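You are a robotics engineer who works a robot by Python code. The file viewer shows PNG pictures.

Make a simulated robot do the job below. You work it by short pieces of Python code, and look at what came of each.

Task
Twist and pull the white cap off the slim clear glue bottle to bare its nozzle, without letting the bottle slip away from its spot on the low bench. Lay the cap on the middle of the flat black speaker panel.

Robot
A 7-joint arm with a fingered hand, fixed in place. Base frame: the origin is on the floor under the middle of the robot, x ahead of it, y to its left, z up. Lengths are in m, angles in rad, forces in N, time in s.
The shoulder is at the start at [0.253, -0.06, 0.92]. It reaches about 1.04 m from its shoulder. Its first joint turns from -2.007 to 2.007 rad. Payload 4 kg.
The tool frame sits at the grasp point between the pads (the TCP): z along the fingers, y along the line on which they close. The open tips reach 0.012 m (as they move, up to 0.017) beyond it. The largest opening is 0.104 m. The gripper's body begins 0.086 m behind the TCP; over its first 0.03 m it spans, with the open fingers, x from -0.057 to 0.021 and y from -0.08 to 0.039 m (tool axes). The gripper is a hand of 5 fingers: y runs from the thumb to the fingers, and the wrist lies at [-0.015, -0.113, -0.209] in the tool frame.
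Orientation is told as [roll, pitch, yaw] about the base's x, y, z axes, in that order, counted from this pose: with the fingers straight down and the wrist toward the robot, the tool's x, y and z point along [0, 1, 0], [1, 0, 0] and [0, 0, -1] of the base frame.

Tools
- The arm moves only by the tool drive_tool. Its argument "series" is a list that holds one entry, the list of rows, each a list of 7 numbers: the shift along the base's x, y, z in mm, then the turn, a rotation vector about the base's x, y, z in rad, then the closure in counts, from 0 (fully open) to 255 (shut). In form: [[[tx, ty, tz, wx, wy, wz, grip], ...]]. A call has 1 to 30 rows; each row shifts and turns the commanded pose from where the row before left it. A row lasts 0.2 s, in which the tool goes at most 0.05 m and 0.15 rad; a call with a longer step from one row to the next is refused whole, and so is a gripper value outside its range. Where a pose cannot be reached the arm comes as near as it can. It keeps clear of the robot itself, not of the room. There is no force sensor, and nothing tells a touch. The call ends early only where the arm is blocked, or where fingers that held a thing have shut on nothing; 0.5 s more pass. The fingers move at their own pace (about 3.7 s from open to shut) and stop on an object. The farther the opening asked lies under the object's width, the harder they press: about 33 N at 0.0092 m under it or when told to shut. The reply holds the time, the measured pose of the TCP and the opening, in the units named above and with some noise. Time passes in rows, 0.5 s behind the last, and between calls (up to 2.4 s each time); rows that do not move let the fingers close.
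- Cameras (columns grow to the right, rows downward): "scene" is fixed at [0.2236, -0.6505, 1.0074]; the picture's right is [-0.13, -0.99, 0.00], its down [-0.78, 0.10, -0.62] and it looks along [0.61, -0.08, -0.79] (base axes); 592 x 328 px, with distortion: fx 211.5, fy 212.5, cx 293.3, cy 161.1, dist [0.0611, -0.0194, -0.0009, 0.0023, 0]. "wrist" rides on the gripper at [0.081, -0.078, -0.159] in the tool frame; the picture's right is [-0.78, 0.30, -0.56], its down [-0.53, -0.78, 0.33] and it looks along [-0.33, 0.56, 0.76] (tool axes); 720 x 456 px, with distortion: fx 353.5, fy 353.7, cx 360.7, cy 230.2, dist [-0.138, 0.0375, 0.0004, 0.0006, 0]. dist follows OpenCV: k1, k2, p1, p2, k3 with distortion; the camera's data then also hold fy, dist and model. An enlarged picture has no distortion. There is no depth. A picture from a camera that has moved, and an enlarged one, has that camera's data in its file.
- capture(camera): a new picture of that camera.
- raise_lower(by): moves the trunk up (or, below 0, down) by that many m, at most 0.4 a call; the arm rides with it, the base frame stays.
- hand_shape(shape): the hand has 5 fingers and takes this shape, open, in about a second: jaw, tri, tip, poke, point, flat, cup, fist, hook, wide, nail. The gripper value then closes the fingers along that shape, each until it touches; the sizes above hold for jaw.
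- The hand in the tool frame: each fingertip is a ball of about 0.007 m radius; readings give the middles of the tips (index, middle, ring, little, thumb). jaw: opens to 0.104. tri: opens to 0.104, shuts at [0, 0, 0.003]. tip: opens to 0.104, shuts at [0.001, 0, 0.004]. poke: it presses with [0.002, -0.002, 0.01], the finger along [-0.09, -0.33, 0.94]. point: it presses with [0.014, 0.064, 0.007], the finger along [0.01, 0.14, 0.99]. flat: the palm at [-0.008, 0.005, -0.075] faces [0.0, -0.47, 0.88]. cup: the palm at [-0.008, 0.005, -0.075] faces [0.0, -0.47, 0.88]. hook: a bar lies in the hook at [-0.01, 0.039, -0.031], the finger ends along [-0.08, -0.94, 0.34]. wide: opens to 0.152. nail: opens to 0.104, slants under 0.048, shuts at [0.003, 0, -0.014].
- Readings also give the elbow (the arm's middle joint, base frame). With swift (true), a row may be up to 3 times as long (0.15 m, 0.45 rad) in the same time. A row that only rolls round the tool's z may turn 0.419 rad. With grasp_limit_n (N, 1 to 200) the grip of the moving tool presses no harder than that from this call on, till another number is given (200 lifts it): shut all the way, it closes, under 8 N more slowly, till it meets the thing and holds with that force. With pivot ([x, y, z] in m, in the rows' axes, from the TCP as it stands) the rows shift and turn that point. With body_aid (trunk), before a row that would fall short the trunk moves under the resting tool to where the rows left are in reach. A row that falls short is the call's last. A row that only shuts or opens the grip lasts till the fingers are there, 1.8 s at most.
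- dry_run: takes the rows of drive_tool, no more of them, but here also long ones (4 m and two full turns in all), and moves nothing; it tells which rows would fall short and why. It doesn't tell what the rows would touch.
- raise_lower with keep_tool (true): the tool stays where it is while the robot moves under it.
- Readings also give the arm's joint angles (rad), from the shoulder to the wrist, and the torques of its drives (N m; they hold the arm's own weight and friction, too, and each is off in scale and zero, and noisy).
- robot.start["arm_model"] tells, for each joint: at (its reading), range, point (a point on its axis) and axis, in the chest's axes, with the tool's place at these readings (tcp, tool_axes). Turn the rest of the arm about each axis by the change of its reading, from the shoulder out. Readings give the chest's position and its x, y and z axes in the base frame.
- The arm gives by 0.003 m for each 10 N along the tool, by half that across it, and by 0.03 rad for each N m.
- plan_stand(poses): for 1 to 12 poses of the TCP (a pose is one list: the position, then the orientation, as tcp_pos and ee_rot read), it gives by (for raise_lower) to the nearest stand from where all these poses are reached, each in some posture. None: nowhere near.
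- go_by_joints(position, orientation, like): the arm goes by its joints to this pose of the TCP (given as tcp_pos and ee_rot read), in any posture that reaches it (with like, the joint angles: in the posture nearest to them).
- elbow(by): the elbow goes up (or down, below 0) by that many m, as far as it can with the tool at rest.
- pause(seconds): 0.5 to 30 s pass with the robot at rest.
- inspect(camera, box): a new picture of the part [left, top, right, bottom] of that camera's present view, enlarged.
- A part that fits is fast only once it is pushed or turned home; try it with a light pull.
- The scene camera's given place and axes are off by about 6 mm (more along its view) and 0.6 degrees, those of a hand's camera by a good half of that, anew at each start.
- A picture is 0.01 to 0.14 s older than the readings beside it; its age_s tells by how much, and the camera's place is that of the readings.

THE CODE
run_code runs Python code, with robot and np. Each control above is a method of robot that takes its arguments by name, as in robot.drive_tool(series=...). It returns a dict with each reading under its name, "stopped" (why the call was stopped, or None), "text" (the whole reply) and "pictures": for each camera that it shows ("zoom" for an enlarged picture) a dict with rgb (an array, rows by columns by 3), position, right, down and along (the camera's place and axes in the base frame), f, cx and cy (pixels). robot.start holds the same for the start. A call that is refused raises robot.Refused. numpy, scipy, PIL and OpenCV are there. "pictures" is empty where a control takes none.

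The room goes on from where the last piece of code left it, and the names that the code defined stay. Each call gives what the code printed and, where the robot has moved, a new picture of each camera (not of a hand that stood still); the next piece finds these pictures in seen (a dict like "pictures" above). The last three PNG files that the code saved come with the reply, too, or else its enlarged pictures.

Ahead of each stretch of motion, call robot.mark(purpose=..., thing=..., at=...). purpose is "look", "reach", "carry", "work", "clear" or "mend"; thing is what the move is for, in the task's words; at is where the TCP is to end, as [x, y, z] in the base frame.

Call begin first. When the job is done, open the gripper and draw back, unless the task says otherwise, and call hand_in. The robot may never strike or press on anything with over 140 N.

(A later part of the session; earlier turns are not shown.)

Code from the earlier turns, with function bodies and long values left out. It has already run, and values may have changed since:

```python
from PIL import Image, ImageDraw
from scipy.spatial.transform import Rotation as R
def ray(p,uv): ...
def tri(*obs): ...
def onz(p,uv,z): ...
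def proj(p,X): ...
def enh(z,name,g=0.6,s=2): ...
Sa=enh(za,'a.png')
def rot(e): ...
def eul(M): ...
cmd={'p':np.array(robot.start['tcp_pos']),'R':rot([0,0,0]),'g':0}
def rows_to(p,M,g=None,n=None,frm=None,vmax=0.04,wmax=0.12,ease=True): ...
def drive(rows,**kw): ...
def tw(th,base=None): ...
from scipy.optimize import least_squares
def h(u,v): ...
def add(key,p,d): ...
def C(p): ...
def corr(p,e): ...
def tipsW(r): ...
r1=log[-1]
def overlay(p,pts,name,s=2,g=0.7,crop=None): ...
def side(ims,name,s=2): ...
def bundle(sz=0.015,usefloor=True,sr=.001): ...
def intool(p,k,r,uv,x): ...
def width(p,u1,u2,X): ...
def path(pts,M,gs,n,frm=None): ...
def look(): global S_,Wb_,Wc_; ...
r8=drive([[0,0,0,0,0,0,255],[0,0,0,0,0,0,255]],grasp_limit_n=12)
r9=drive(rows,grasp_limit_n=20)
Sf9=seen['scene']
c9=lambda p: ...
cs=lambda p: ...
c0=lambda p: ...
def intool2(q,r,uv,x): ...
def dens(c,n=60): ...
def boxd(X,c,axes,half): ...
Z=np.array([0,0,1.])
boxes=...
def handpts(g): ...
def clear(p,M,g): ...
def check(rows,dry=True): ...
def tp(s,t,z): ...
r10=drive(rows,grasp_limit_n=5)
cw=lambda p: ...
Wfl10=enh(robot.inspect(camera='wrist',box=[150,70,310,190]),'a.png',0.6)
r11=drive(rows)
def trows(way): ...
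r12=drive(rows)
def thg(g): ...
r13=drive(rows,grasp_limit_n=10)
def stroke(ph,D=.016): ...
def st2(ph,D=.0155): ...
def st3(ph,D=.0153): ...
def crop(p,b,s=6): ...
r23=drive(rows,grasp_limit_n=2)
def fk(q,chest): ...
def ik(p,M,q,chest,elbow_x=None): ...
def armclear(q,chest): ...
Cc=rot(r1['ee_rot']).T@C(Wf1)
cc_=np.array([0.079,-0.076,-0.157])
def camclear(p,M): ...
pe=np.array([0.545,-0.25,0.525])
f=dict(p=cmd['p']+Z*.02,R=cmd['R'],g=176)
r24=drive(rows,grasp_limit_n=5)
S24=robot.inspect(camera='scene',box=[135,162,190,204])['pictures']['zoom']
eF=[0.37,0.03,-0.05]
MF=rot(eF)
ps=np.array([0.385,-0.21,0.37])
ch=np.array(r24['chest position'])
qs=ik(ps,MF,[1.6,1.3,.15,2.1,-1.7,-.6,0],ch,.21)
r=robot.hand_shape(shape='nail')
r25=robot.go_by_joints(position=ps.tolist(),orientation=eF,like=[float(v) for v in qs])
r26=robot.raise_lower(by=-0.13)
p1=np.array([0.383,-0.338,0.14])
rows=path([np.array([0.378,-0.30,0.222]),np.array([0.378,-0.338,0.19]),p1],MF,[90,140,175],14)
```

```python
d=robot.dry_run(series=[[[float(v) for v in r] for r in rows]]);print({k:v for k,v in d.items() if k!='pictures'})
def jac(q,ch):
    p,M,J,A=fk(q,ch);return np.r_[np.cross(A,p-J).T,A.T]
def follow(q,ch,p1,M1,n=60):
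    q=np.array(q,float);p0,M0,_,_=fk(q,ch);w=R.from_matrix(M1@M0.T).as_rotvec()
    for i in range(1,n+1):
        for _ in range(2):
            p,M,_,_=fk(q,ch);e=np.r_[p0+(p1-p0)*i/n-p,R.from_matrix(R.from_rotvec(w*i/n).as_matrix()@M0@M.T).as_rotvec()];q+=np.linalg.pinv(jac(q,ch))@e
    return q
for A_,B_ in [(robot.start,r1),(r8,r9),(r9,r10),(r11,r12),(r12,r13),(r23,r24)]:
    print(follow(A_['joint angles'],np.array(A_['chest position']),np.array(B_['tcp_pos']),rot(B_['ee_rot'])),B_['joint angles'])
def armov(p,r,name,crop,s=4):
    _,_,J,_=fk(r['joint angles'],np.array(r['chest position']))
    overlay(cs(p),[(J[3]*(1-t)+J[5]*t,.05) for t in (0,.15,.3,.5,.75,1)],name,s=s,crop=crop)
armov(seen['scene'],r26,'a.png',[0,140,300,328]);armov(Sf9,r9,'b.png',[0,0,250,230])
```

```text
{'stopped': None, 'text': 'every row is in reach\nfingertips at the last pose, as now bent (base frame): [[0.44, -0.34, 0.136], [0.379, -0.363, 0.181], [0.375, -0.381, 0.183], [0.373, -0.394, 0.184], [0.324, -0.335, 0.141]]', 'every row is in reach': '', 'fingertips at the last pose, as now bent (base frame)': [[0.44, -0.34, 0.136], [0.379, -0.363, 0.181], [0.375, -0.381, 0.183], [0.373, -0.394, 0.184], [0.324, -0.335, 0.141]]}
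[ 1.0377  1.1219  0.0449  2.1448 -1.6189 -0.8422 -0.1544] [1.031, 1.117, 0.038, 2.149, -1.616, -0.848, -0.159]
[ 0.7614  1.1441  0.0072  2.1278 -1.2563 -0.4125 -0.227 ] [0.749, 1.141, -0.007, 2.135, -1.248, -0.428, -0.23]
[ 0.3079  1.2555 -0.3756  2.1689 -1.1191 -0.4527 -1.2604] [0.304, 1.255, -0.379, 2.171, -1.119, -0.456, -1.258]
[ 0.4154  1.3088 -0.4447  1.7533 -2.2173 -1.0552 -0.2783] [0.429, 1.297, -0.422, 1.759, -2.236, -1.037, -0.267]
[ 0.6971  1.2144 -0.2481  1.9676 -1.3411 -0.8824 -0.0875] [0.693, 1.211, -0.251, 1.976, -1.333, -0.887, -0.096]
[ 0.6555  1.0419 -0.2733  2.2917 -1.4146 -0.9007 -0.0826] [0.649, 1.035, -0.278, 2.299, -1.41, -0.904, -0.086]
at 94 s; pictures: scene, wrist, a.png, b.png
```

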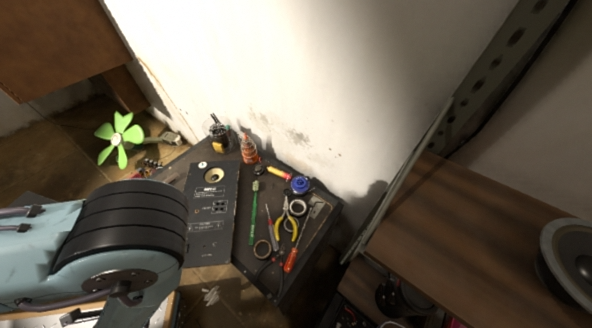

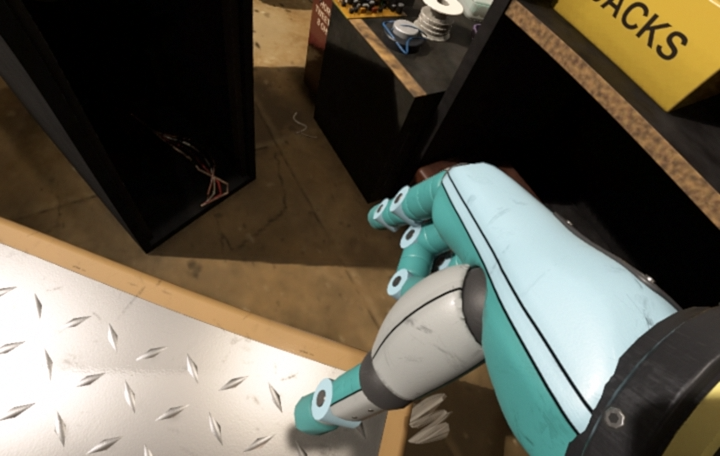

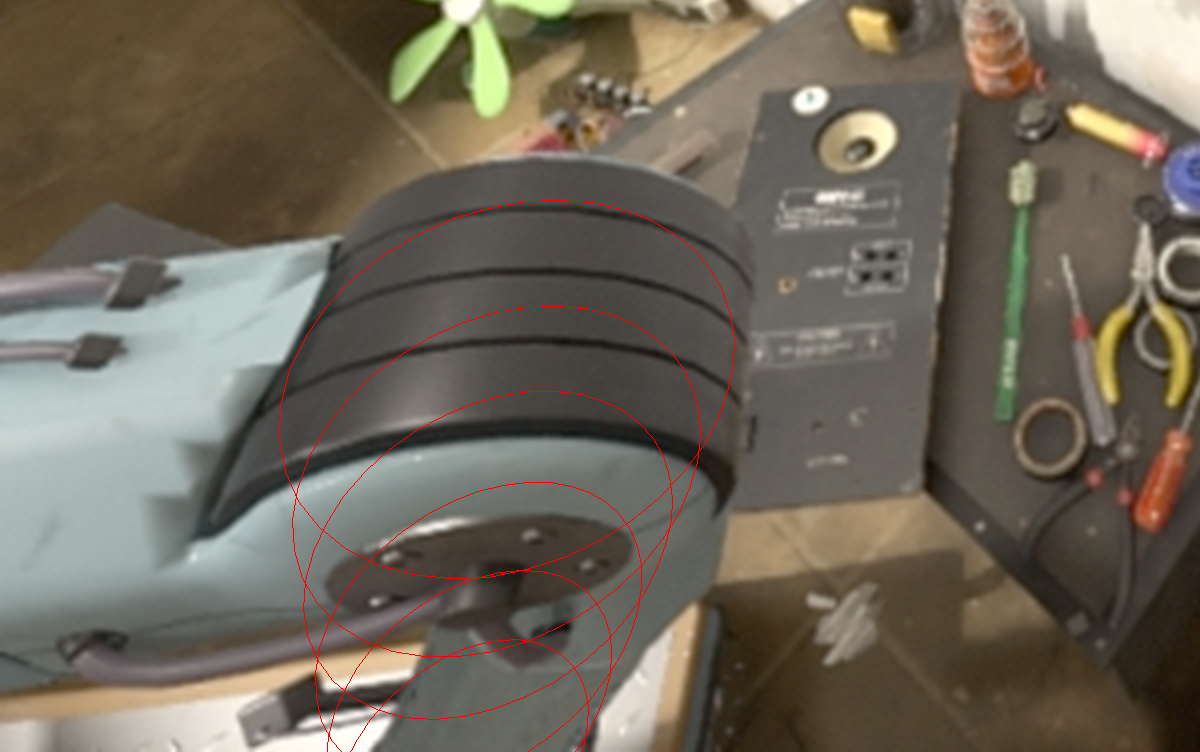

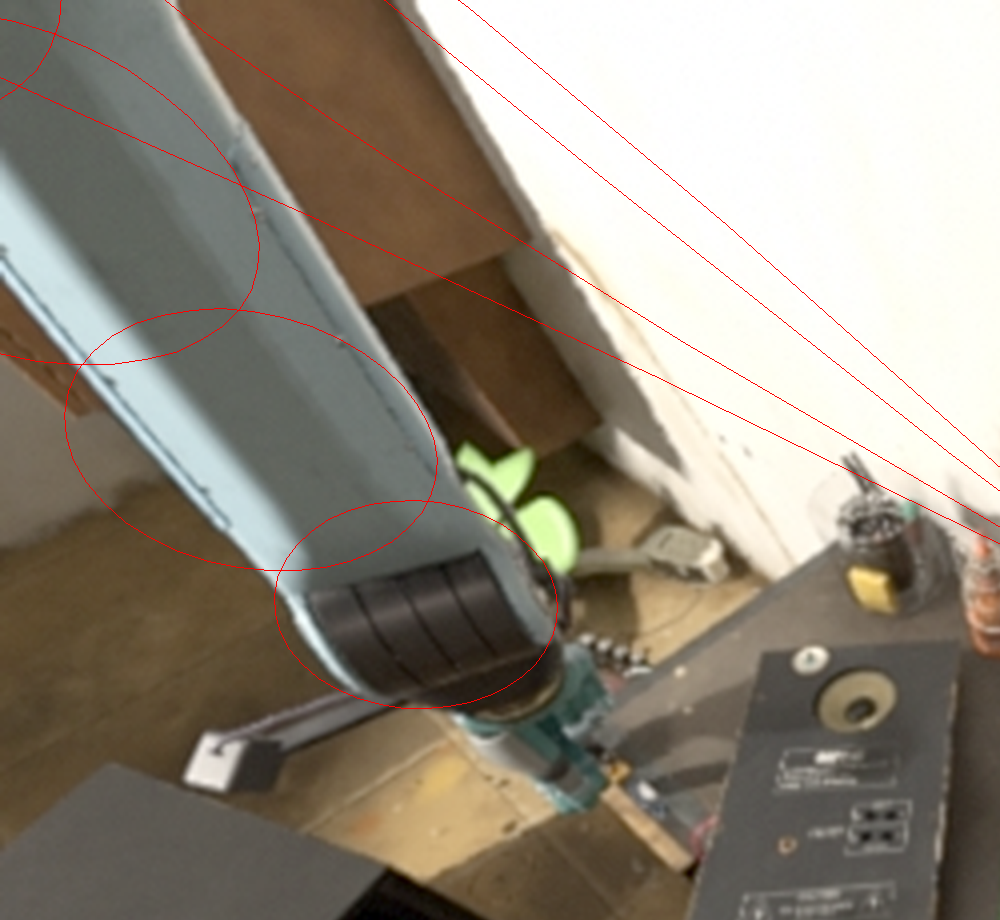

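```python
def armclear(q,chest):
    _,_,J,_=fk(q,chest);t=np.linspace(0,1,40)[:,None]
    X=np.r_[J[1]*(1-t)+J[3]*t,J[3]*(1-t)+J[5]*t];rad=np.r_[np.full(40,.07),np.interp(t[:,0],[0,.15,.3,.9,1],[.07,.064,.055,.052,.06])]
    return {k:round(float((boxd(X,*b)-rad).min()*1000)) for k,b in boxes.items() if k!='spk'}
def ikj1(p,M,q,chest,j1):
    def f(q):
        a_,B,J,_=fk(q,chest);return np.r_[(a_-p)*100,R.from_matrix(B@M.T).as_rotvec()*20,(q[0]-j1)*5]
    return least_squares(f,q).x
ch=np.array(r26['chest position']);pF=np.array([.389,-.322,.007])-MF@np.array([.003,0,-.014]);print(pF)
W_=[np.array([0.378,-0.30,0.222]),np.array([0.378,-0.338,0.19]),p1,pF+Z*.06,pF]
q=np.array(r26['joint angles'])
print('from here')
for w in W_: q=follow(q,ch,w,MF);print(w,q,fk(q,ch)[2][3],armclear(q,ch))
print('elbow back first')
for j1 in (1.65,1.78):
    q=ikj1(W_[1],MF,np.array([1.7,1.6,.2,1.9,-1.4,-.5,0]),ch,j1)
    for w in W_[1:]: q=follow(q,ch,w,MF);print(w,q,fk(q,ch)[2][3],armclear(q,ch))
print('J1 held at 1.44')
for c_ in ([.277,0,.788],[.266,0,.85],[.26,0,.885]):
  for pt_ in (0.03,-0.1):
    M=rot([.37,pt_,-.05]);p=np.array([.389,-.322,.007])-M@np.array([.003,0,-.014])
    print(c_,pt_,[armclear(ikj1(p+Z*dz,M,np.array([1.44,2,0,1.2,-1.6,-.7,.3]),np.array(c_),1.44),np.array(c_))['panel'] for dz in (.2,.1,.05,0)])
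```

```text
[ 0.3887 -0.3197 -0.0071]
from here
[ 0.378 -0.3    0.222] [ 1.4576  1.5077 -0.12    2.0204 -1.4641 -0.7856  0.0064] [ 0.3199 -0.4831  0.776 ] {'bench': 99, 'panel': 31, 'base': 202}
[ 0.378 -0.338  0.19 ] [ 1.4486  1.564  -0.1338  1.8595 -1.5598 -0.7978  0.157 ] [ 0.323  -0.4814  0.7521] {'bench': 71, 'panel': 24, 'base': 191}
[ 0.383 -0.338  0.14 ] [ 1.4456  1.6786 -0.1226  1.726  -1.5601 -0.7906  0.1853] [ 0.3239 -0.4743  0.7038] {'bench': 59, 'panel': 12, 'base': 150}
[ 0.3887 -0.3197  0.0529] [ 1.4429  1.8882 -0.1074  1.4927 -1.5581 -0.7769  0.2209] [ 0.3222 -0.4476  0.6187] {'bench': 56, 'panel': -2, 'base': 77}
[ 0.3887 -0.3197 -0.0071] [ 1.4319  2.0415 -0.1244  1.2612 -1.607  -0.7933  0.3343] [ 0.3216 -0.417   0.5611] {'bench': 59, 'panel': -13, 'base': 55}
elbow back first
[ 0.378 -0.338  0.19 ] [ 1.65    1.5549  0.0432  1.8595 -1.7239 -0.5742  0.1821] [ 0.2447 -0.4831  0.7556] {'bench': 79, 'panel': 44, 'base': 191}
[ 0.383 -0.338  0.14 ] [ 1.6336  1.6709  0.0402  1.726  -1.7375 -0.5829  0.2109] [ 0.252  -0.4769  0.7067] {'bench': 75, 'panel': 40, 'base': 150}
[ 0.3887 -0.3197  0.0529] [ 1.6129  1.8823  0.0344  1.4927 -1.7541 -0.5969  0.2452] [ 0.2616 -0.4509  0.6208] {'bench': 78, 'panel': 36, 'base': 77}
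[ 0.3887 -0.3197 -0.0071] [ 1.5736  2.0338  0.0016  1.2612 -1.8079 -0.6528  0.3635] [ 0.2758 -0.4214  0.5636] {'bench': 81, 'panel': 23, 'base': 55}
[ 0.378 -0.338  0.19 ] [ 1.78    1.568   0.1574  1.8594 -1.8775 -0.4326  0.2507] [ 0.1947 -0.4758  0.7505] {'bench': 79, 'panel': 54, 'base': 191}
[ 0.383 -0.338  0.14 ] [ 1.7528  1.6818  0.1434  1.726  -1.8939 -0.4542  0.2757] [ 0.2068 -0.4709  0.7025] {'bench': 76, 'panel': 56, 'base': 150}
[ 0.3887 -0.3197  0.0529] [ 1.7198  1.8904  0.1235  1.4927 -1.9147 -0.487   0.3027] [ 0.2237 -0.4463  0.6179] {'bench': 84, 'panel': 58, 'base': 77}
[ 0.3887 -0.3197 -0.0071] [ 1.6623  2.037   0.0806  1.2612 -1.9588 -0.5683  0.4112] [ 0.247  -0.4195  0.5625] {'bench': 84, 'panel': 45, 'base': 55}
J1 held at 1.44
[0.277, 0, 0.788] 0.03 [16, 2, -3, -11]
[0.277, 0, 0.788] -0.1 [29, 10, 2, -9]
[0.266, 0, 0.85] 0.03 [19, 10, 8, 4]
[0.266, 0, 0.85] -0.1 [33, 19, 15, 9]
[0.26, 0, 0.885] 0.03 [21, 14, 14, 19]
[0.26, 0, 0.885] -0.1 [35, 25, 23, 40]
at 94 s; pictures: none, as the robot has not moved
```

```python
p2=np.array([0.378,-0.338,0.215]);q2=ikj1(p2,MF,np.array([1.7,1.6,.2,1.9,-1.6,-.5,0]),ch,1.78)
ok=True
for t in np.linspace(0,1,7):
    q=np.array(r26['joint angles'])*(1-t)+q2*t;p_,M_,J_,_=fk(q,ch);c=clear(p_,M_,0);ac=armclear(q,ch);print(p_,c,ac['panel']);ok&=min(c.values())>25 and ac['panel']>25
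if ok:
    r27=robot.go_by_joints(position=p2.tolist(),orientation=eF,like=[float(v) for v in q2]);print(r27['joint angles'],r27['elbow'],r27['tcp_pos'])
    cmd.update(p=p2.copy(),R=MF.copy())
    r28=drive(rows_to(np.array([0.382,-0.336,0.15]),MF,g=170,n=8),grasp_limit_n=10)
    print(follow(r27['joint angles'],ch,cmd['p'],MF),armclear(r28['joint angles'],np.array(r28['chest position'])))
    Wn28=enh(robot.inspect(camera='wrist',box=[280,200,520,440]),'a.png',0.6)
```

```text
[ 0.3841 -0.2096  0.2414] {'bench': 132.9, 'panel': 68.1, 'base': 62.0, 'spk': 190.9} 38
[ 0.3927 -0.2205  0.2389] {'bench': 119.0, 'panel': 58.6, 'base': 57.8, 'spk': 196.9} 33
[ 0.3974 -0.2354  0.2356] {'bench': 104.9, 'panel': 51.2, 'base': 53.6, 'spk': 208.1} 32
[ 0.3983 -0.2546  0.2315] {'bench': 90.6, 'panel': 47.0, 'base': 49.1, 'spk': 224.8} 34
[ 0.3953 -0.2781  0.2264] {'bench': 76.1, 'panel': 47.4, 'base': 44.4, 'spk': 247.0} 38
[ 0.3886 -0.3059  0.2207] {'bench': 61.4, 'panel': 50.6, 'base': 41.3, 'spk': 275.1} 43
[ 0.378 -0.338  0.215] {'bench': 46.6, 'panel': 54.5, 'base': 53.7, 'spk': 309.2} 49
[1.777, 1.489, 0.15, 1.943, -1.843, -0.445, 0.227] [0.1973, -0.4753, 0.7758] [0.3773, -0.3391, 0.2148]
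clock: 100.4
tcp_pos: [0.3811, -0.3356, 0.1505]
ee_rot: [0.372, 0.027, -0.05]
grip_width: 0.0393
shape: nail
fingertips: [[0.0018, 0.0247, -0.0138], [-0.0097, -0.0039, -0.0477], [-0.0246, -0.0072, -0.0562], [-0.0346, -0.0077, -0.0616], [0.0008, -0.026, -0.0153]]
joint angles: [1.688, 1.625, 0.075, 1.791, -1.766, -0.538, 0.194]
joint torques: [-1.11, -25.11, 1.77, -0.27, -0.11, -1.06, 0.28]
elbow: [0.2342, -0.4769, 0.7168]
joints allow a turn about the tool's z of: [0.0, -4.538]
trunk travel left (down, up): [-0.317, 0.593]
chest position: [0.2786, -0.0005, 0.7784]
chest axes: [[1.0, 0.0, -0.0007], [0.0, 1.0, 0.0012], [0.0007, -0.0012, 1.0]]
cmd [ 0.382 -0.336  0.15 ] [ 0.37  0.03 -0.05] 170.0 stopped None
[ 1.746   1.6579  0.1346  1.7584 -1.8601 -0.4618  0.2472] {'bench': 80, 'panel': 49, 'base': 157}
at 100 s; pictures: scene, wrist, a.png
```

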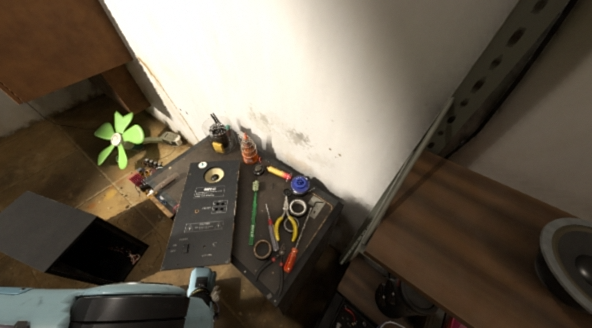

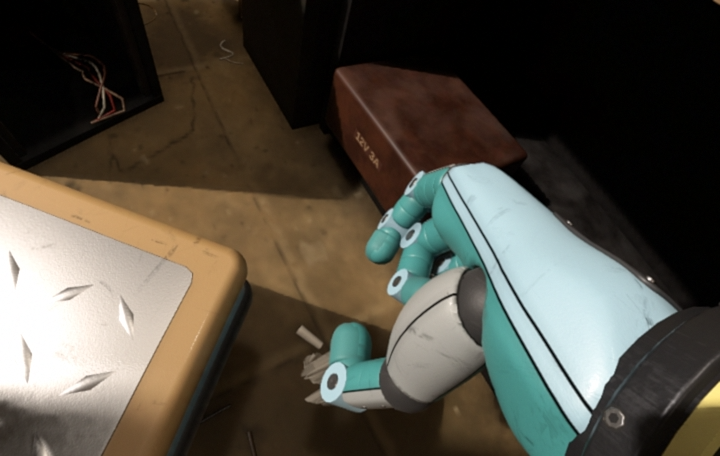

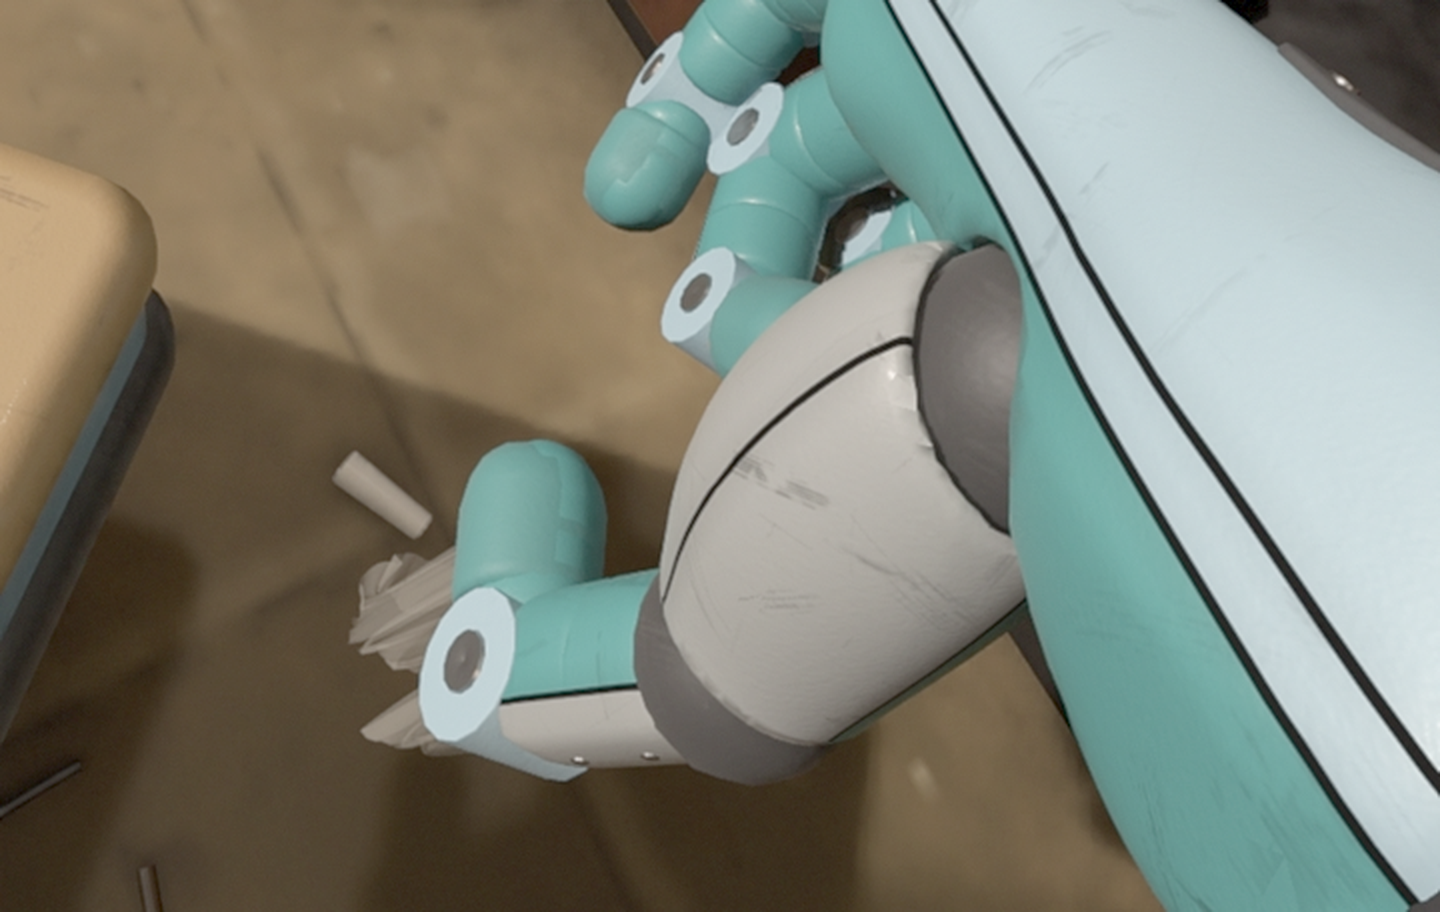

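```python
cb=onz(cw(Wn28),h(345,466),.0047);ct=onz(cw(Wn28),h(424,528),.0037);print(cb,ct,np.linalg.norm(cb-ct))
for x in (-.002,-.004): print('middle PIP, DIP',intool2(cw(Wn28),r28,(742,125),x),intool2(cw(Wn28),r28,(695,292),x))
print('thumb IP',intool2(cw(Wn28),r28,(464,661),.011),'index DIP',intool2(cw(Wn28),r28,(653,70),.011))
print('base corner',tri((cw(seen['wrist']),(193,276)),(cw(Wfl10),h(860,156))))
cc=(cb+ct)/2
pF=np.array([cc[0],cc[1],.0075])-MF@np.array([.002,-.0005,-.0145]);print(pF,camclear(pF,MF))
rows=path([np.array([pF[0]-.003,pF[1]-.012,.08]),pF+np.array([0,-.003,.035])],MF,[195,205],8)
r29=drive(rows,grasp_limit_n=10)
print(follow(r28['joint angles'],np.array(r28['chest position']),cmd['p'],MF),armclear(r29['joint angles'],np.array(r29['chest position'])))
Wn29=enh(robot.inspect(camera='wrist',box=[280,220,460,380]),'a.png',0.6)
```

```text
[ 0.3936 -0.3106  0.0047] [ 0.3856 -0.3343  0.0037] 0.025090609484110574
middle PIP, DIP [ -2.      32.8492 -30.6498] [ -2.       4.5063 -30.5045]
middle PIP, DIP [ -4.      35.5023 -27.5533] [ -4.       6.4617 -27.4045]
thumb IP [ 11.     -48.5472 -26.0662] index DIP [ 11.      37.478  -23.5326]
base corner (array([ 0.3575, -0.2587,  0.1703]), [0.0013, 0.0013])
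[ 0.3899 -0.3191 -0.0068] 3.3
clock: 103.2
tcp_pos: [0.3883, -0.322, 0.0297]
ee_rot: [0.372, 0.027, -0.05]
grip_width: 0.0213
shape: nail
fingertips: [[0.0034, 0.0184, -0.0141], [-0.0097, -0.0039, -0.0477], [-0.0249, -0.0067, -0.055], [-0.0357, -0.0078, -0.0603], [0.0016, -0.0176, -0.0154]]
joint angles: [1.628, 1.934, 0.045, 1.41, -1.819, -0.593, 0.3]
joint torques: [-1.56, -22.49, 1.48, -1.53, -0.04, -0.98, 0.35]
elbow: [0.2585, -0.4425, 0.5963]
joints allow a turn about the tool's z of: [0.175, -0.698]
trunk travel left (down, up): [-0.322, 0.588]
chest position: [0.2765, -0.0012, 0.7869]
chest axes: [[1.0, 0.0, -0.0008], [0.0, 1.0, 0.0011], [0.0008, -0.0011, 1.0]]
cmd [ 0.3899 -0.3221  0.0282] [ 0.37  0.03 -0.05] 205.0 stopped None
[ 1.6304  1.9195  0.0492  1.4325 -1.8145 -0.584   0.2937] {'bench': 82, 'panel': 41, 'base': 69}
at 103 s; pictures: scene, wrist, a.png
```

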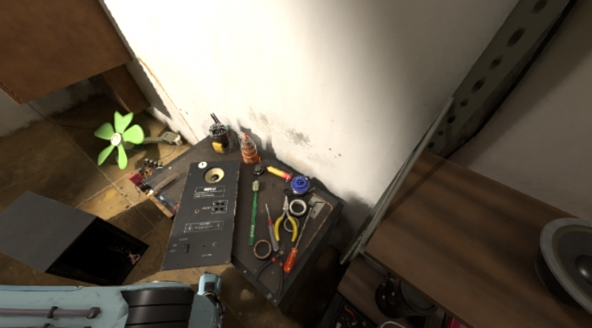

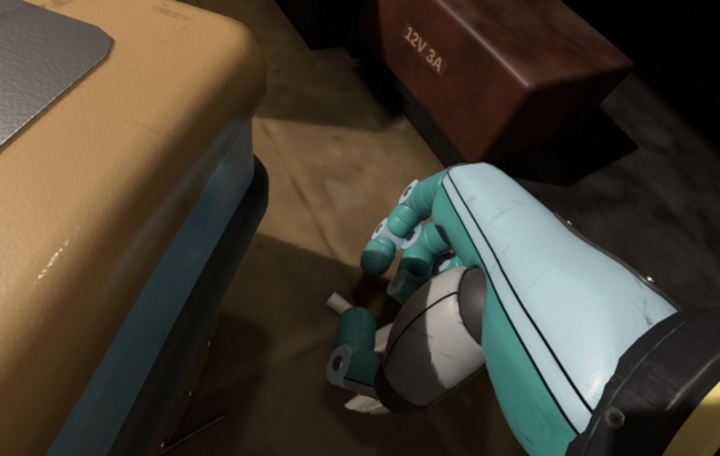

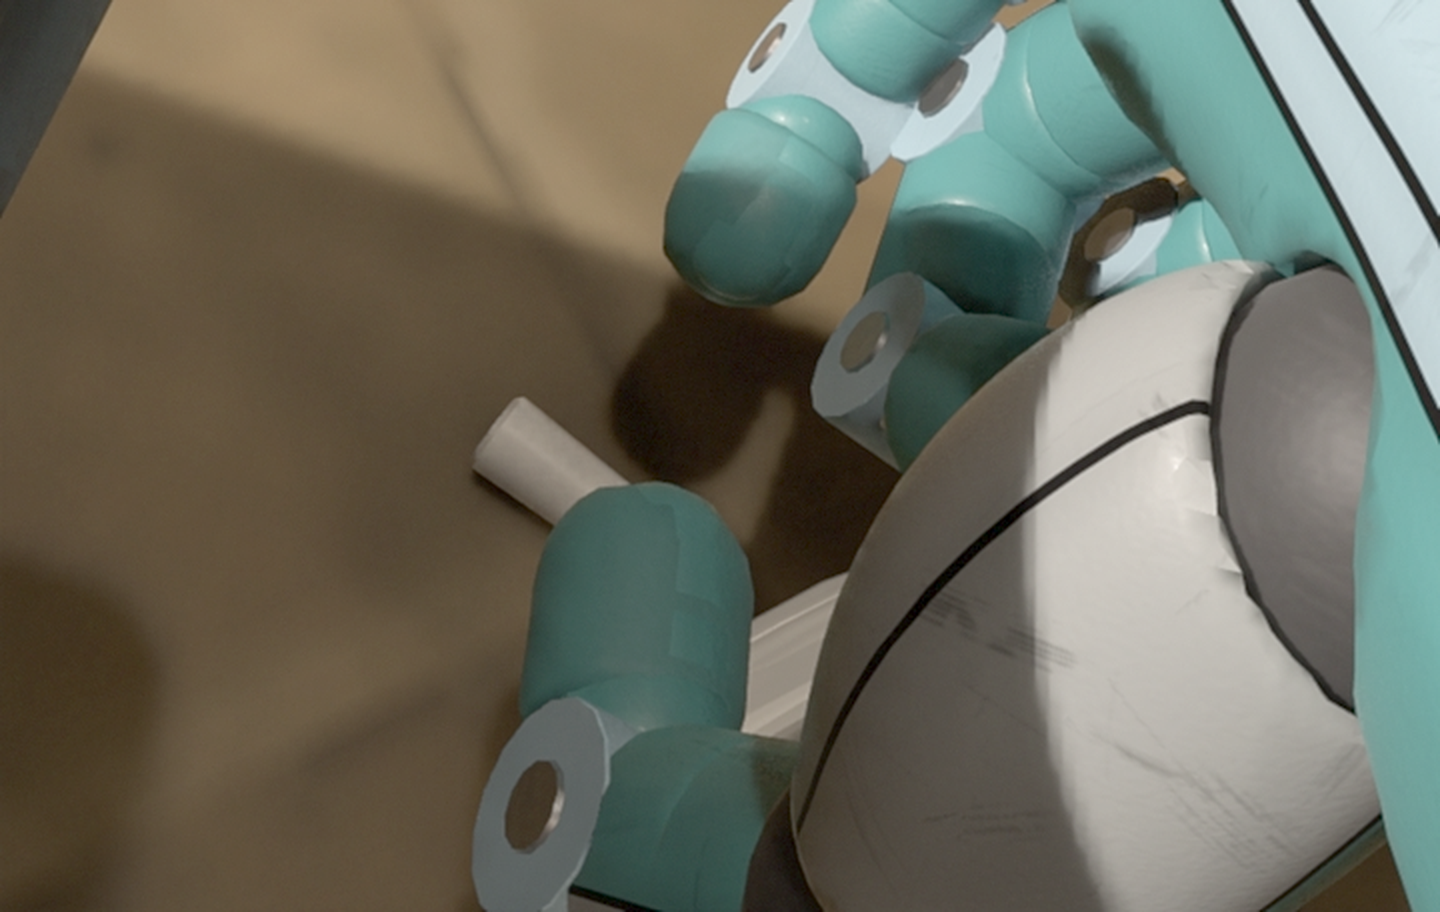

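```python
Wf29=seen['wrist']
def yz(p,uv): o,d=ray(p,uv);return o[1:],d[1:]/np.linalg.norm(d[1:])
def cross2(A,B): t=np.linalg.solve(np.c_[A[1],-B[1]],B[0]-A[0]);return A[0]+A[1]*t[0]
print('yellow lower edge',cross2(yz(cw(Wn28),h(70,445)),yz(cw(Wf29),(140,292))),'plate edge',cross2(yz(cw(Wfl10),h(780,70)),yz(cw(Wf29),(50,104))),cw(Wf29)['position'])
cb2=onz(cw(Wn29),h(497,431),.0047);print(cb2,tri((cw(Wn29),h(497,431)),(cw(Wn28),h(345,466)),(cw(Wfl10),h(788,612))))
T_=tipsW(r29);print(T_[[0,4]],T_[[0,4]].mean(0))
cube=np.array([cc_+Cc@np.array([i*.013,j*.013,k]) for i in (-1,0,1) for j in (-1,0,1) for k in (.0,-.015,-.028)])
for rl,yw in ((.37,-.05),(.40,-.05),(.40,-.1),(.42,-.12),(.33,0.05)):
    M=rot([rl,.02,yw]);p=np.array([cc[0],cc[1],.0075])-M@np.array([.0025,0,-.0148]);print(rl,yw,camclear(p,M))
```

```text
yellow lower edge [-0.2787  0.1558] plate edge [-0.2593  0.1686] [ 0.3184 -0.3016  0.2056]
[ 0.3929 -0.311   0.0047] (array([ 0.3919, -0.3102,  0.009 ]), [0.0008, 0.0008, 0.0011])
[[ 0.407  -0.3249  0.0436]
 [ 0.3709 -0.3252  0.0451]] [ 0.3889 -0.3251  0.0443]
0.37 -0.05 6.4
0.4 -0.05 11.1
0.4 -0.1 7.7
0.42 -0.12 9.4
0.33 0.05 5.9
at 103 s; pictures: none, as the robot has not moved
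```

```python
d=np.array([0.3891,-0.3226,0.0115])-T_[[0,4]].mean(0)
r30=drive(rows_to(cmd['p']+d,MF,g=205,n=5),grasp_limit_n=5)
Wn30=enh(robot.inspect(camera='wrist',box=[310,230,440,350]),'a.png',0.5)
T_=tipsW(r30);print(T_[[0,4]],armclear(r30['joint angles'],np.array(r30['chest position'])))
print(proj(cw(Wn30),np.array([cb,ct]))*2)
```

```text
clock: 104.7
tcp_pos: [0.3903, -0.3201, -0.0043]
ee_rot: [0.372, 0.027, -0.05]
grip_width: 0.0213
shape: nail
fingertips: [[0.0034, 0.0184, -0.0141], [-0.0097, -0.0039, -0.0477], [-0.0249, -0.0067, -0.055], [-0.0357, -0.0078, -0.0603], [0.0016, -0.0176, -0.0154]]
joint angles: [1.595, 2.019, 0.021, 1.281, -1.834, -0.634, 0.361]
joint torques: [-0.61, -22.12, 0.32, -1.27, -0.01, -1.07, 0.35]
elbow: [0.2681, -0.4256, 0.567]
joints allow a turn about the tool's z of: [0.175, -0.175]
trunk travel left (down, up): [-0.322, 0.588]
chest position: [0.2765, -0.0012, 0.7869]
chest axes: [[1.0, 0.0, -0.0008], [0.0, 1.0, 0.0011], [0.0008, -0.0011, 1.0]]
cmd [ 0.39   -0.3196 -0.0046] [ 0.37  0.03 -0.05] 205.0 stopped None
[[ 0.409  -0.323   0.0096]
 [ 0.3729 -0.3233  0.0111]] {'bench': 83, 'panel': 29, 'base': 58}
[[472.4406 375.7621]
 [764.6227 598.4692]]
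at 105 s; pictures: scene, wrist, a.png
```

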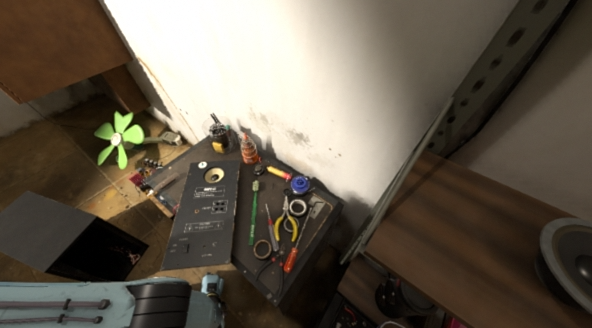

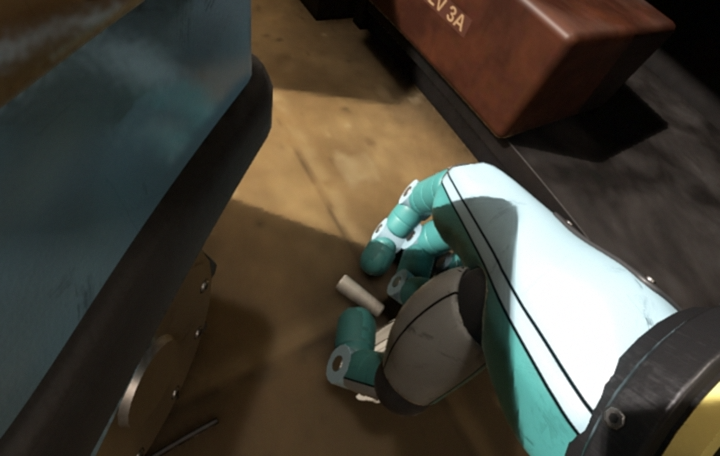

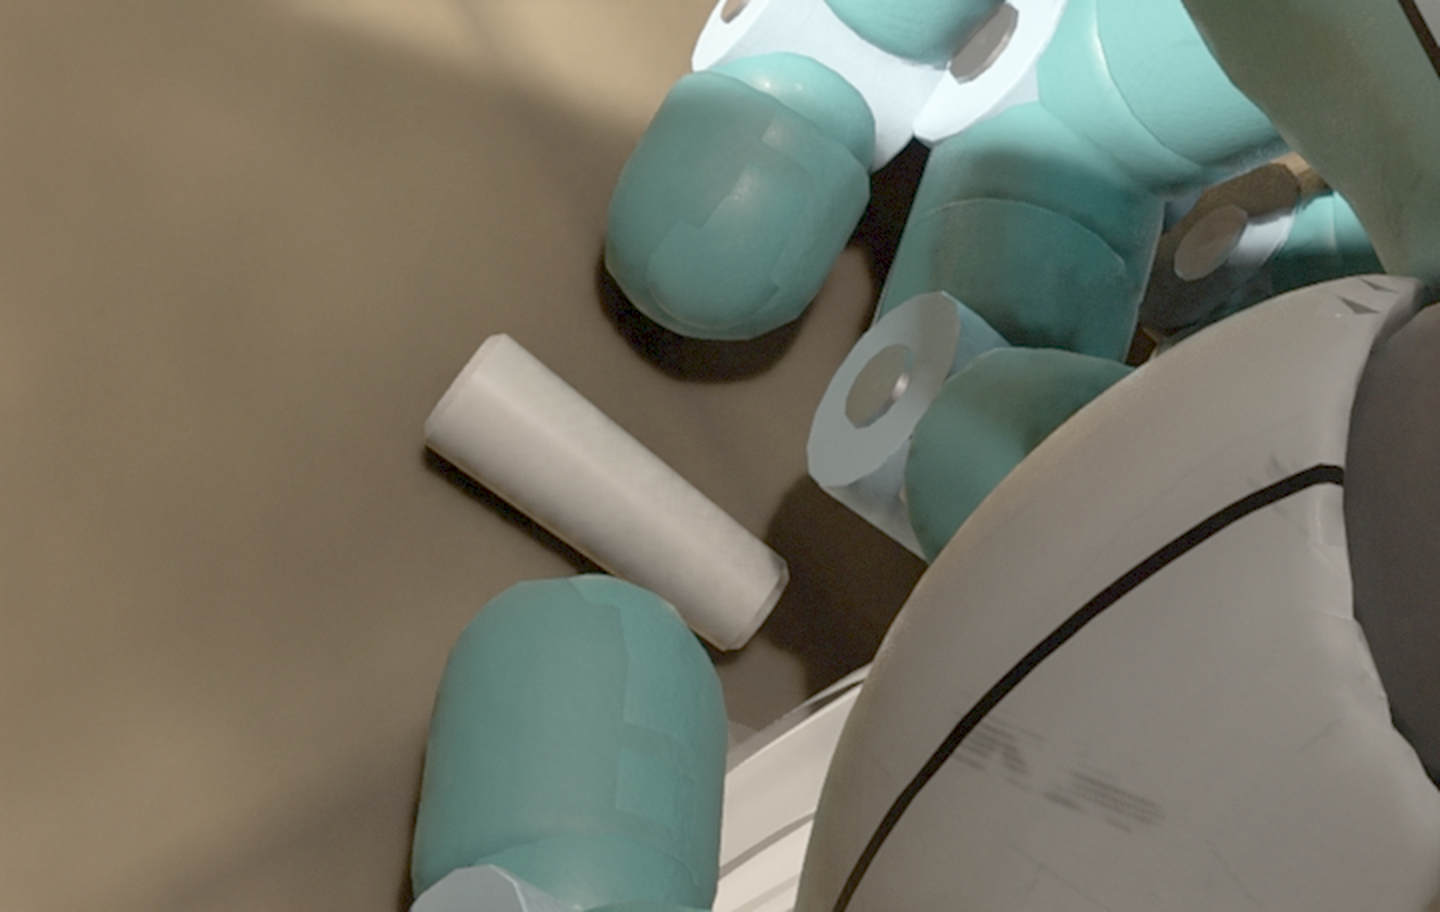

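```python
r31=drive([[-.8,-.3,-2,0,-.012,0,205],[-.7,-.3,-1.8,0,-.012,0,205]]+[[0,0,0,0,0,0,255]]*4,grasp_limit_n=5)
Wn31=enh(robot.inspect(camera='wrist',box=[310,230,440,350]),'a.png',0.5)
T_=tipsW(r31);print(T_[[0,4]])
```

```text
clock: 107.7
tcp_pos: [0.3883, -0.3209, -0.0069]
ee_rot: [0.371, 0.006, -0.05]
grip_width: 0.0034
shape: nail
fingertips: [[0.0035, 0.0068, -0.0137], [-0.0076, -0.0045, -0.0548], [-0.0238, -0.0076, -0.0615], [-0.0356, -0.0072, -0.0674], [0.0026, -0.0097, -0.0162]]
joint angles: [1.602, 2.032, 0.014, 1.26, -1.845, -0.66, 0.363]
joint torques: [-0.65, -21.9, -0.67, -2.31, -0.06, -0.51, 0.13]
elbow: [0.2653, -0.4225, 0.5609]
joints allow a turn about the tool's z of: [0.175, 0.0]
trunk travel left (down, up): [-0.322, 0.588]
chest position: [0.2765, -0.0011, 0.7869]
chest axes: [[1.0, 0.0, -0.0007], [0.0, 1.0, 0.0011], [0.0007, -0.0011, 1.0]]
cmd [ 0.3885 -0.3202 -0.0084] [ 0.3712  0.006  -0.05  ] 255.0 stopped None
[[ 0.3951 -0.3229  0.0071]
 [ 0.3785 -0.3239  0.0092]]
at 108 s; pictures: scene, wrist, a.png
```

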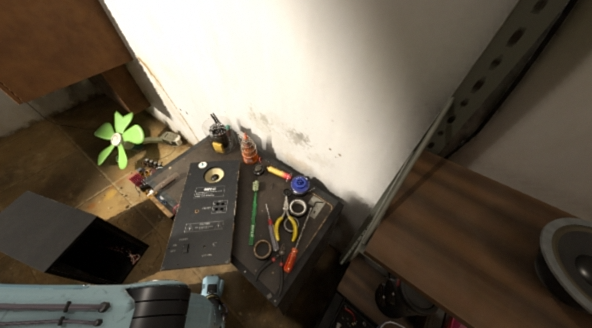

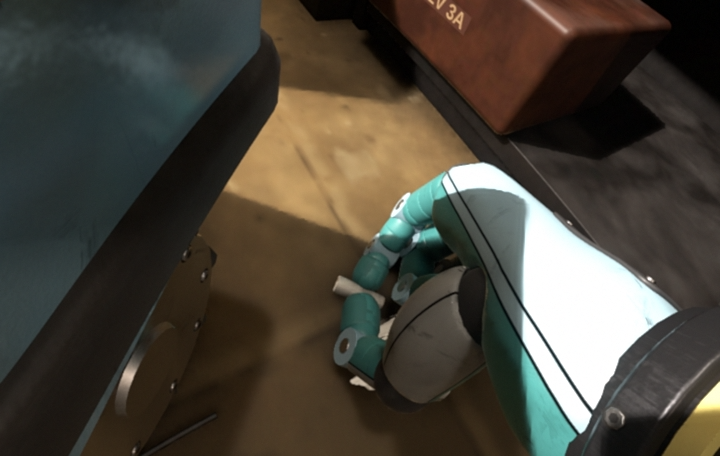

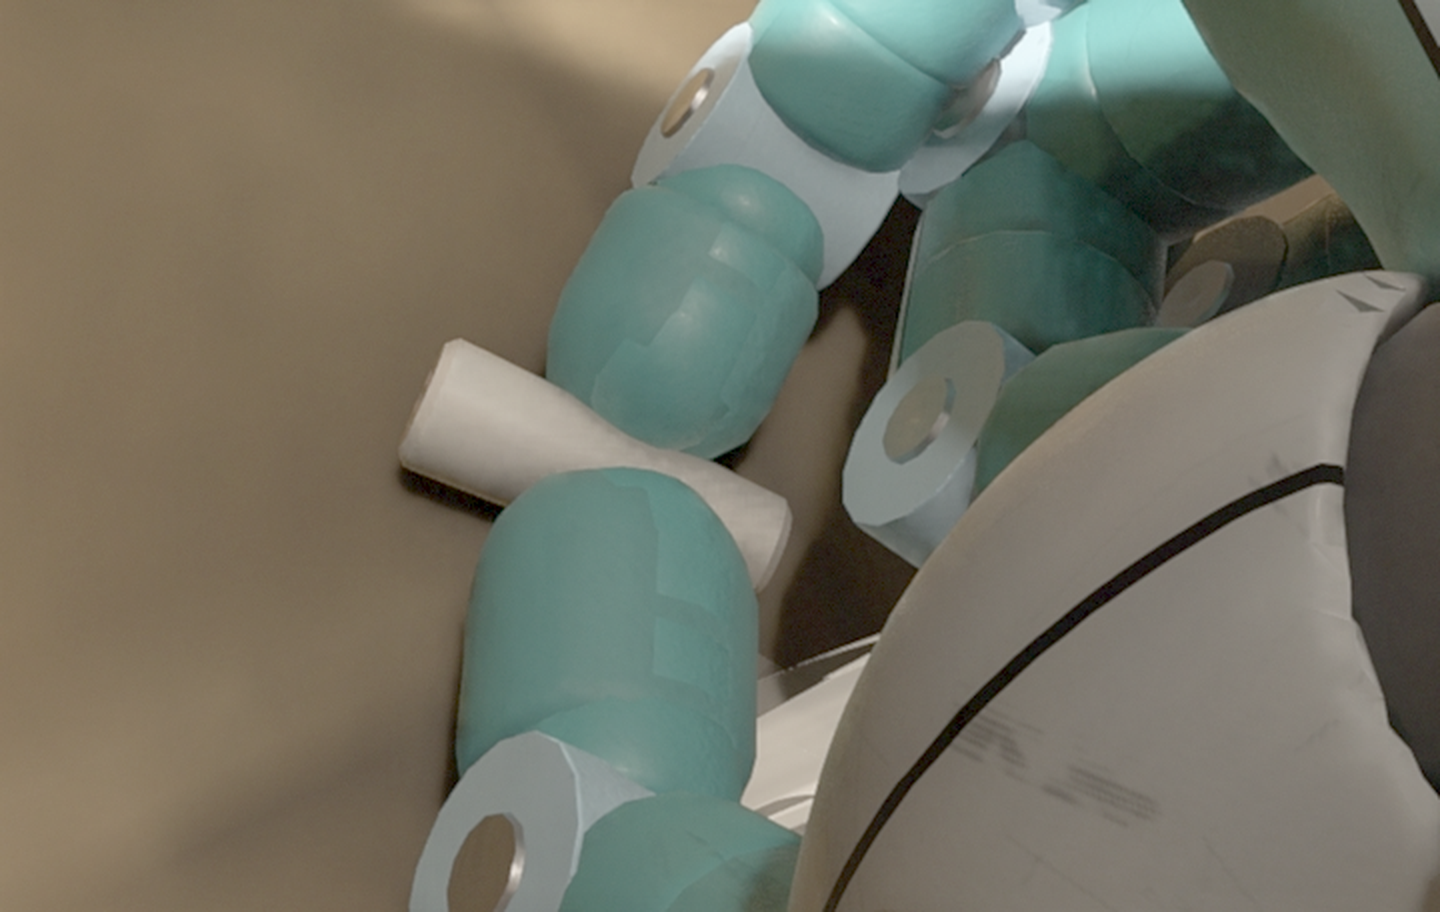

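```python
robot.mark(purpose='carry',thing='white cap to the middle of the speaker panel',at=[0.508,-0.456,0.47])
r32=drive([[0,0,3,0,0,0,255],[0,0,6,0,0,0,255],[0,-1,8,0,0,0,255],[0,-1,8,0,0,0,255]],grasp_limit_n=5)
Wn32=enh(robot.inspect(camera='wrist',box=[310,230,440,350]),'a.png',0.5)
```

```text
clock: 109.0
tcp_pos: [0.3892, -0.3226, 0.017]
ee_rot: [0.371, 0.008, -0.051]
grip_width: 0.002
shape: nail
fingertips: [[0.0035, 0.0081, -0.0135], [-0.0079, -0.0026, -0.0539], [-0.0253, -0.0057, -0.0612], [-0.0361, -0.0071, -0.0676], [0.0013, -0.0112, -0.0156]]
joint angles: [1.625, 1.969, 0.035, 1.358, -1.834, -0.627, 0.319]
joint torques: [-1.83, -23.24, 0.88, -0.75, -0.13, -1.21, 0.36]
elbow: [0.2586, -0.4319, 0.5828]
joints allow a turn about the tool's z of: [0.175, -0.524]
trunk travel left (down, up): [-0.322, 0.588]
chest position: [0.2787, -0.0015, 0.786]
chest axes: [[1.0, 0.0, -0.0008], [0.0, 1.0, 0.0011], [0.0008, -0.0011, 1.0]]
cmd [ 0.3885 -0.3222  0.0166] [ 0.3712  0.006  -0.05  ] 255.0 stopped None
at 109 s; pictures: scene, wrist, a.png
```

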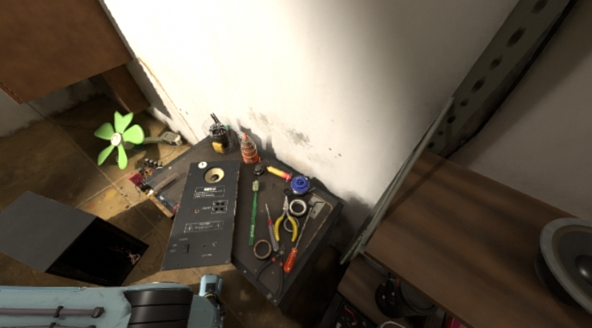

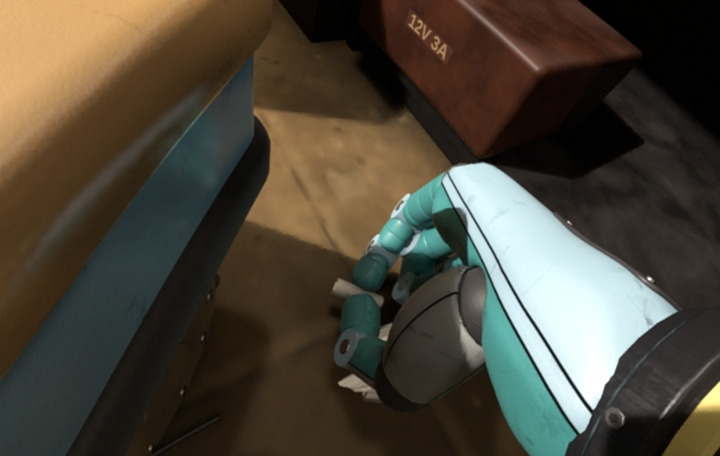

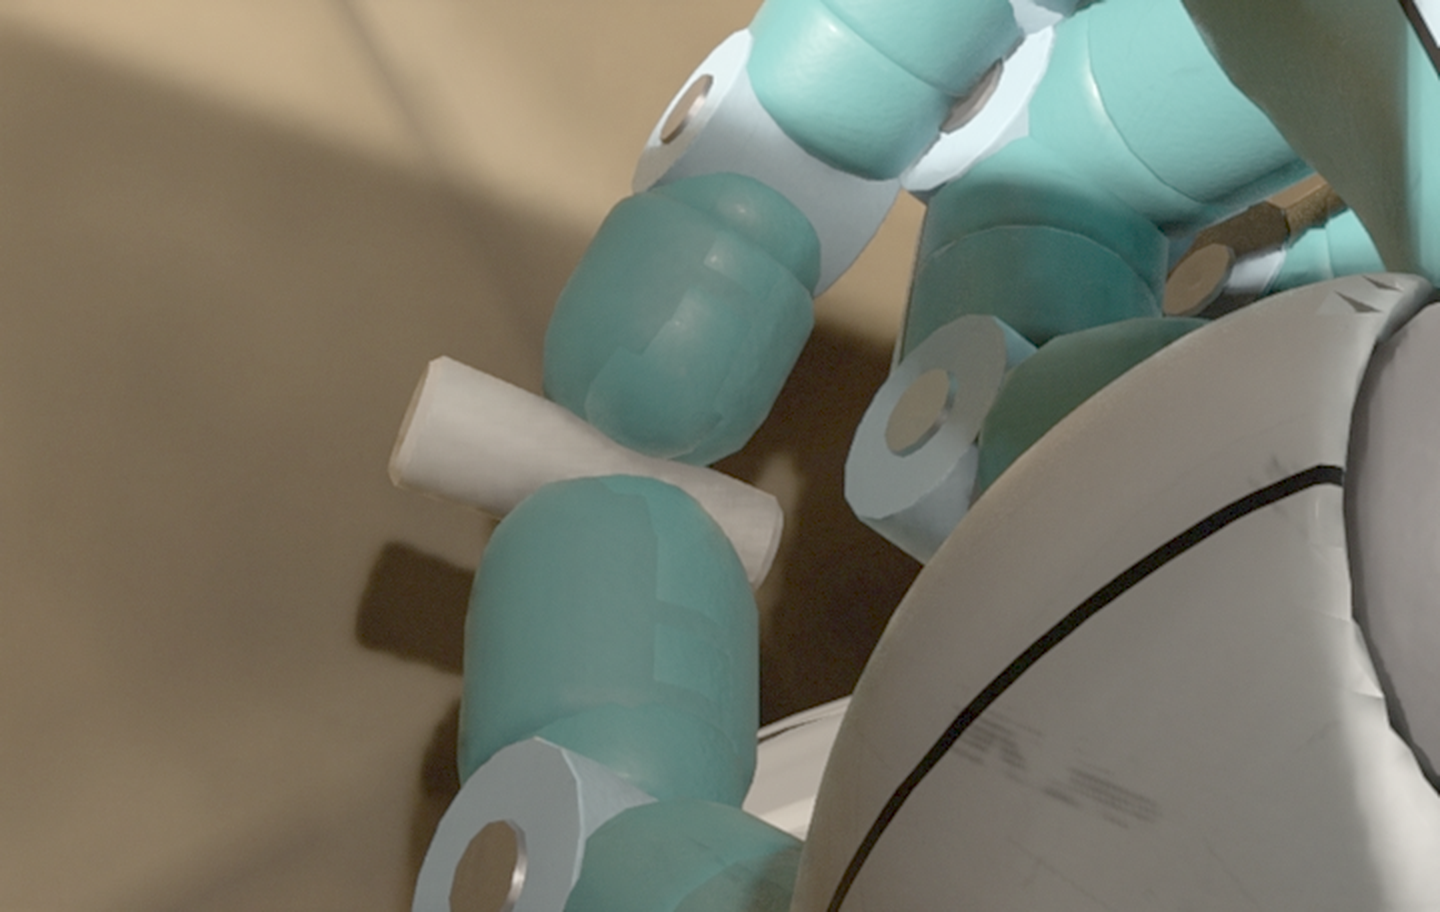

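```python
def sim(rows,r):
    q=np.array(r['joint angles']);ch=np.array(r['chest position']);p,M=cmd['p'].copy(),cmd['R'].copy();mn={}
    for w in rows:
        p=p+np.array(w[:3])/1000;M=R.from_rotvec(w[3:6]).as_matrix()@M;q=follow(q,ch,p,M,n=4)
        for k,v in list(clear(p,M,240).items())+[('arm_'+k,v) for k,v in armclear(q,ch).items()]+[('cam',camclear(p,M))]: mn[k]=min(mn.get(k,1e9),v)
    print(mn,q);return mn
rows=path([np.array([0.383,-0.333,0.09]),np.array([0.378,-0.335,0.18]),np.array([0.378,-0.29,0.222]),np.array([0.385,-0.21,0.25])],cmd['R'],[255]*4,16)
mn=sim(rows,r32)
if mn['arm_panel']>20 and mn['panel']>20:
    r33=drive(rows,grasp_limit_n=5)
    Wn33=enh(robot.inspect(camera='wrist',box=[310,230,440,350]),'a.png',0.5)
```

```text
{'bench': 47.0, 'panel': 52.0, 'base': 20.4, 'spk': 208.8, 'arm_bench': 81, 'arm_panel': 42, 'arm_base': 68, 'cam': 32.4} [ 1.758   1.5322  0.0941  2.2544 -1.2025 -0.5406 -0.5222]
clock: 112.7
tcp_pos: [0.3837, -0.2102, 0.2516]
ee_rot: [0.372, 0.008, -0.05]
grip_width: 0.0018
shape: nail
fingertips: [[0.0035, 0.0081, -0.0135], [-0.0079, -0.0026, -0.0539], [-0.0253, -0.0057, -0.0612], [-0.0361, -0.0071, -0.0676], [0.0013, -0.0112, -0.0156]]
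joint angles: [1.637, 1.527, 0.017, 2.251, -1.222, -0.665, -0.44]
joint torques: [-0.33, -21.45, 0.56, 2.35, -0.58, -0.64, 0.4]
elbow: [0.2464, -0.484, 0.7665]
joints allow a turn about the tool's z of: [2.443, -4.538]
trunk travel left (down, up): [-0.322, 0.588]
chest position: [0.2782, -0.0012, 0.7895]
chest axes: [[1.0, 0.0, -0.0008], [0.0, 1.0, 0.0011], [0.0008, -0.0011, 1.0]]
cmd [ 0.385 -0.21   0.25 ] [ 0.3712  0.006  -0.05  ] 255.0 stopped None
at 113 s; pictures: scene, wrist, a.png
```

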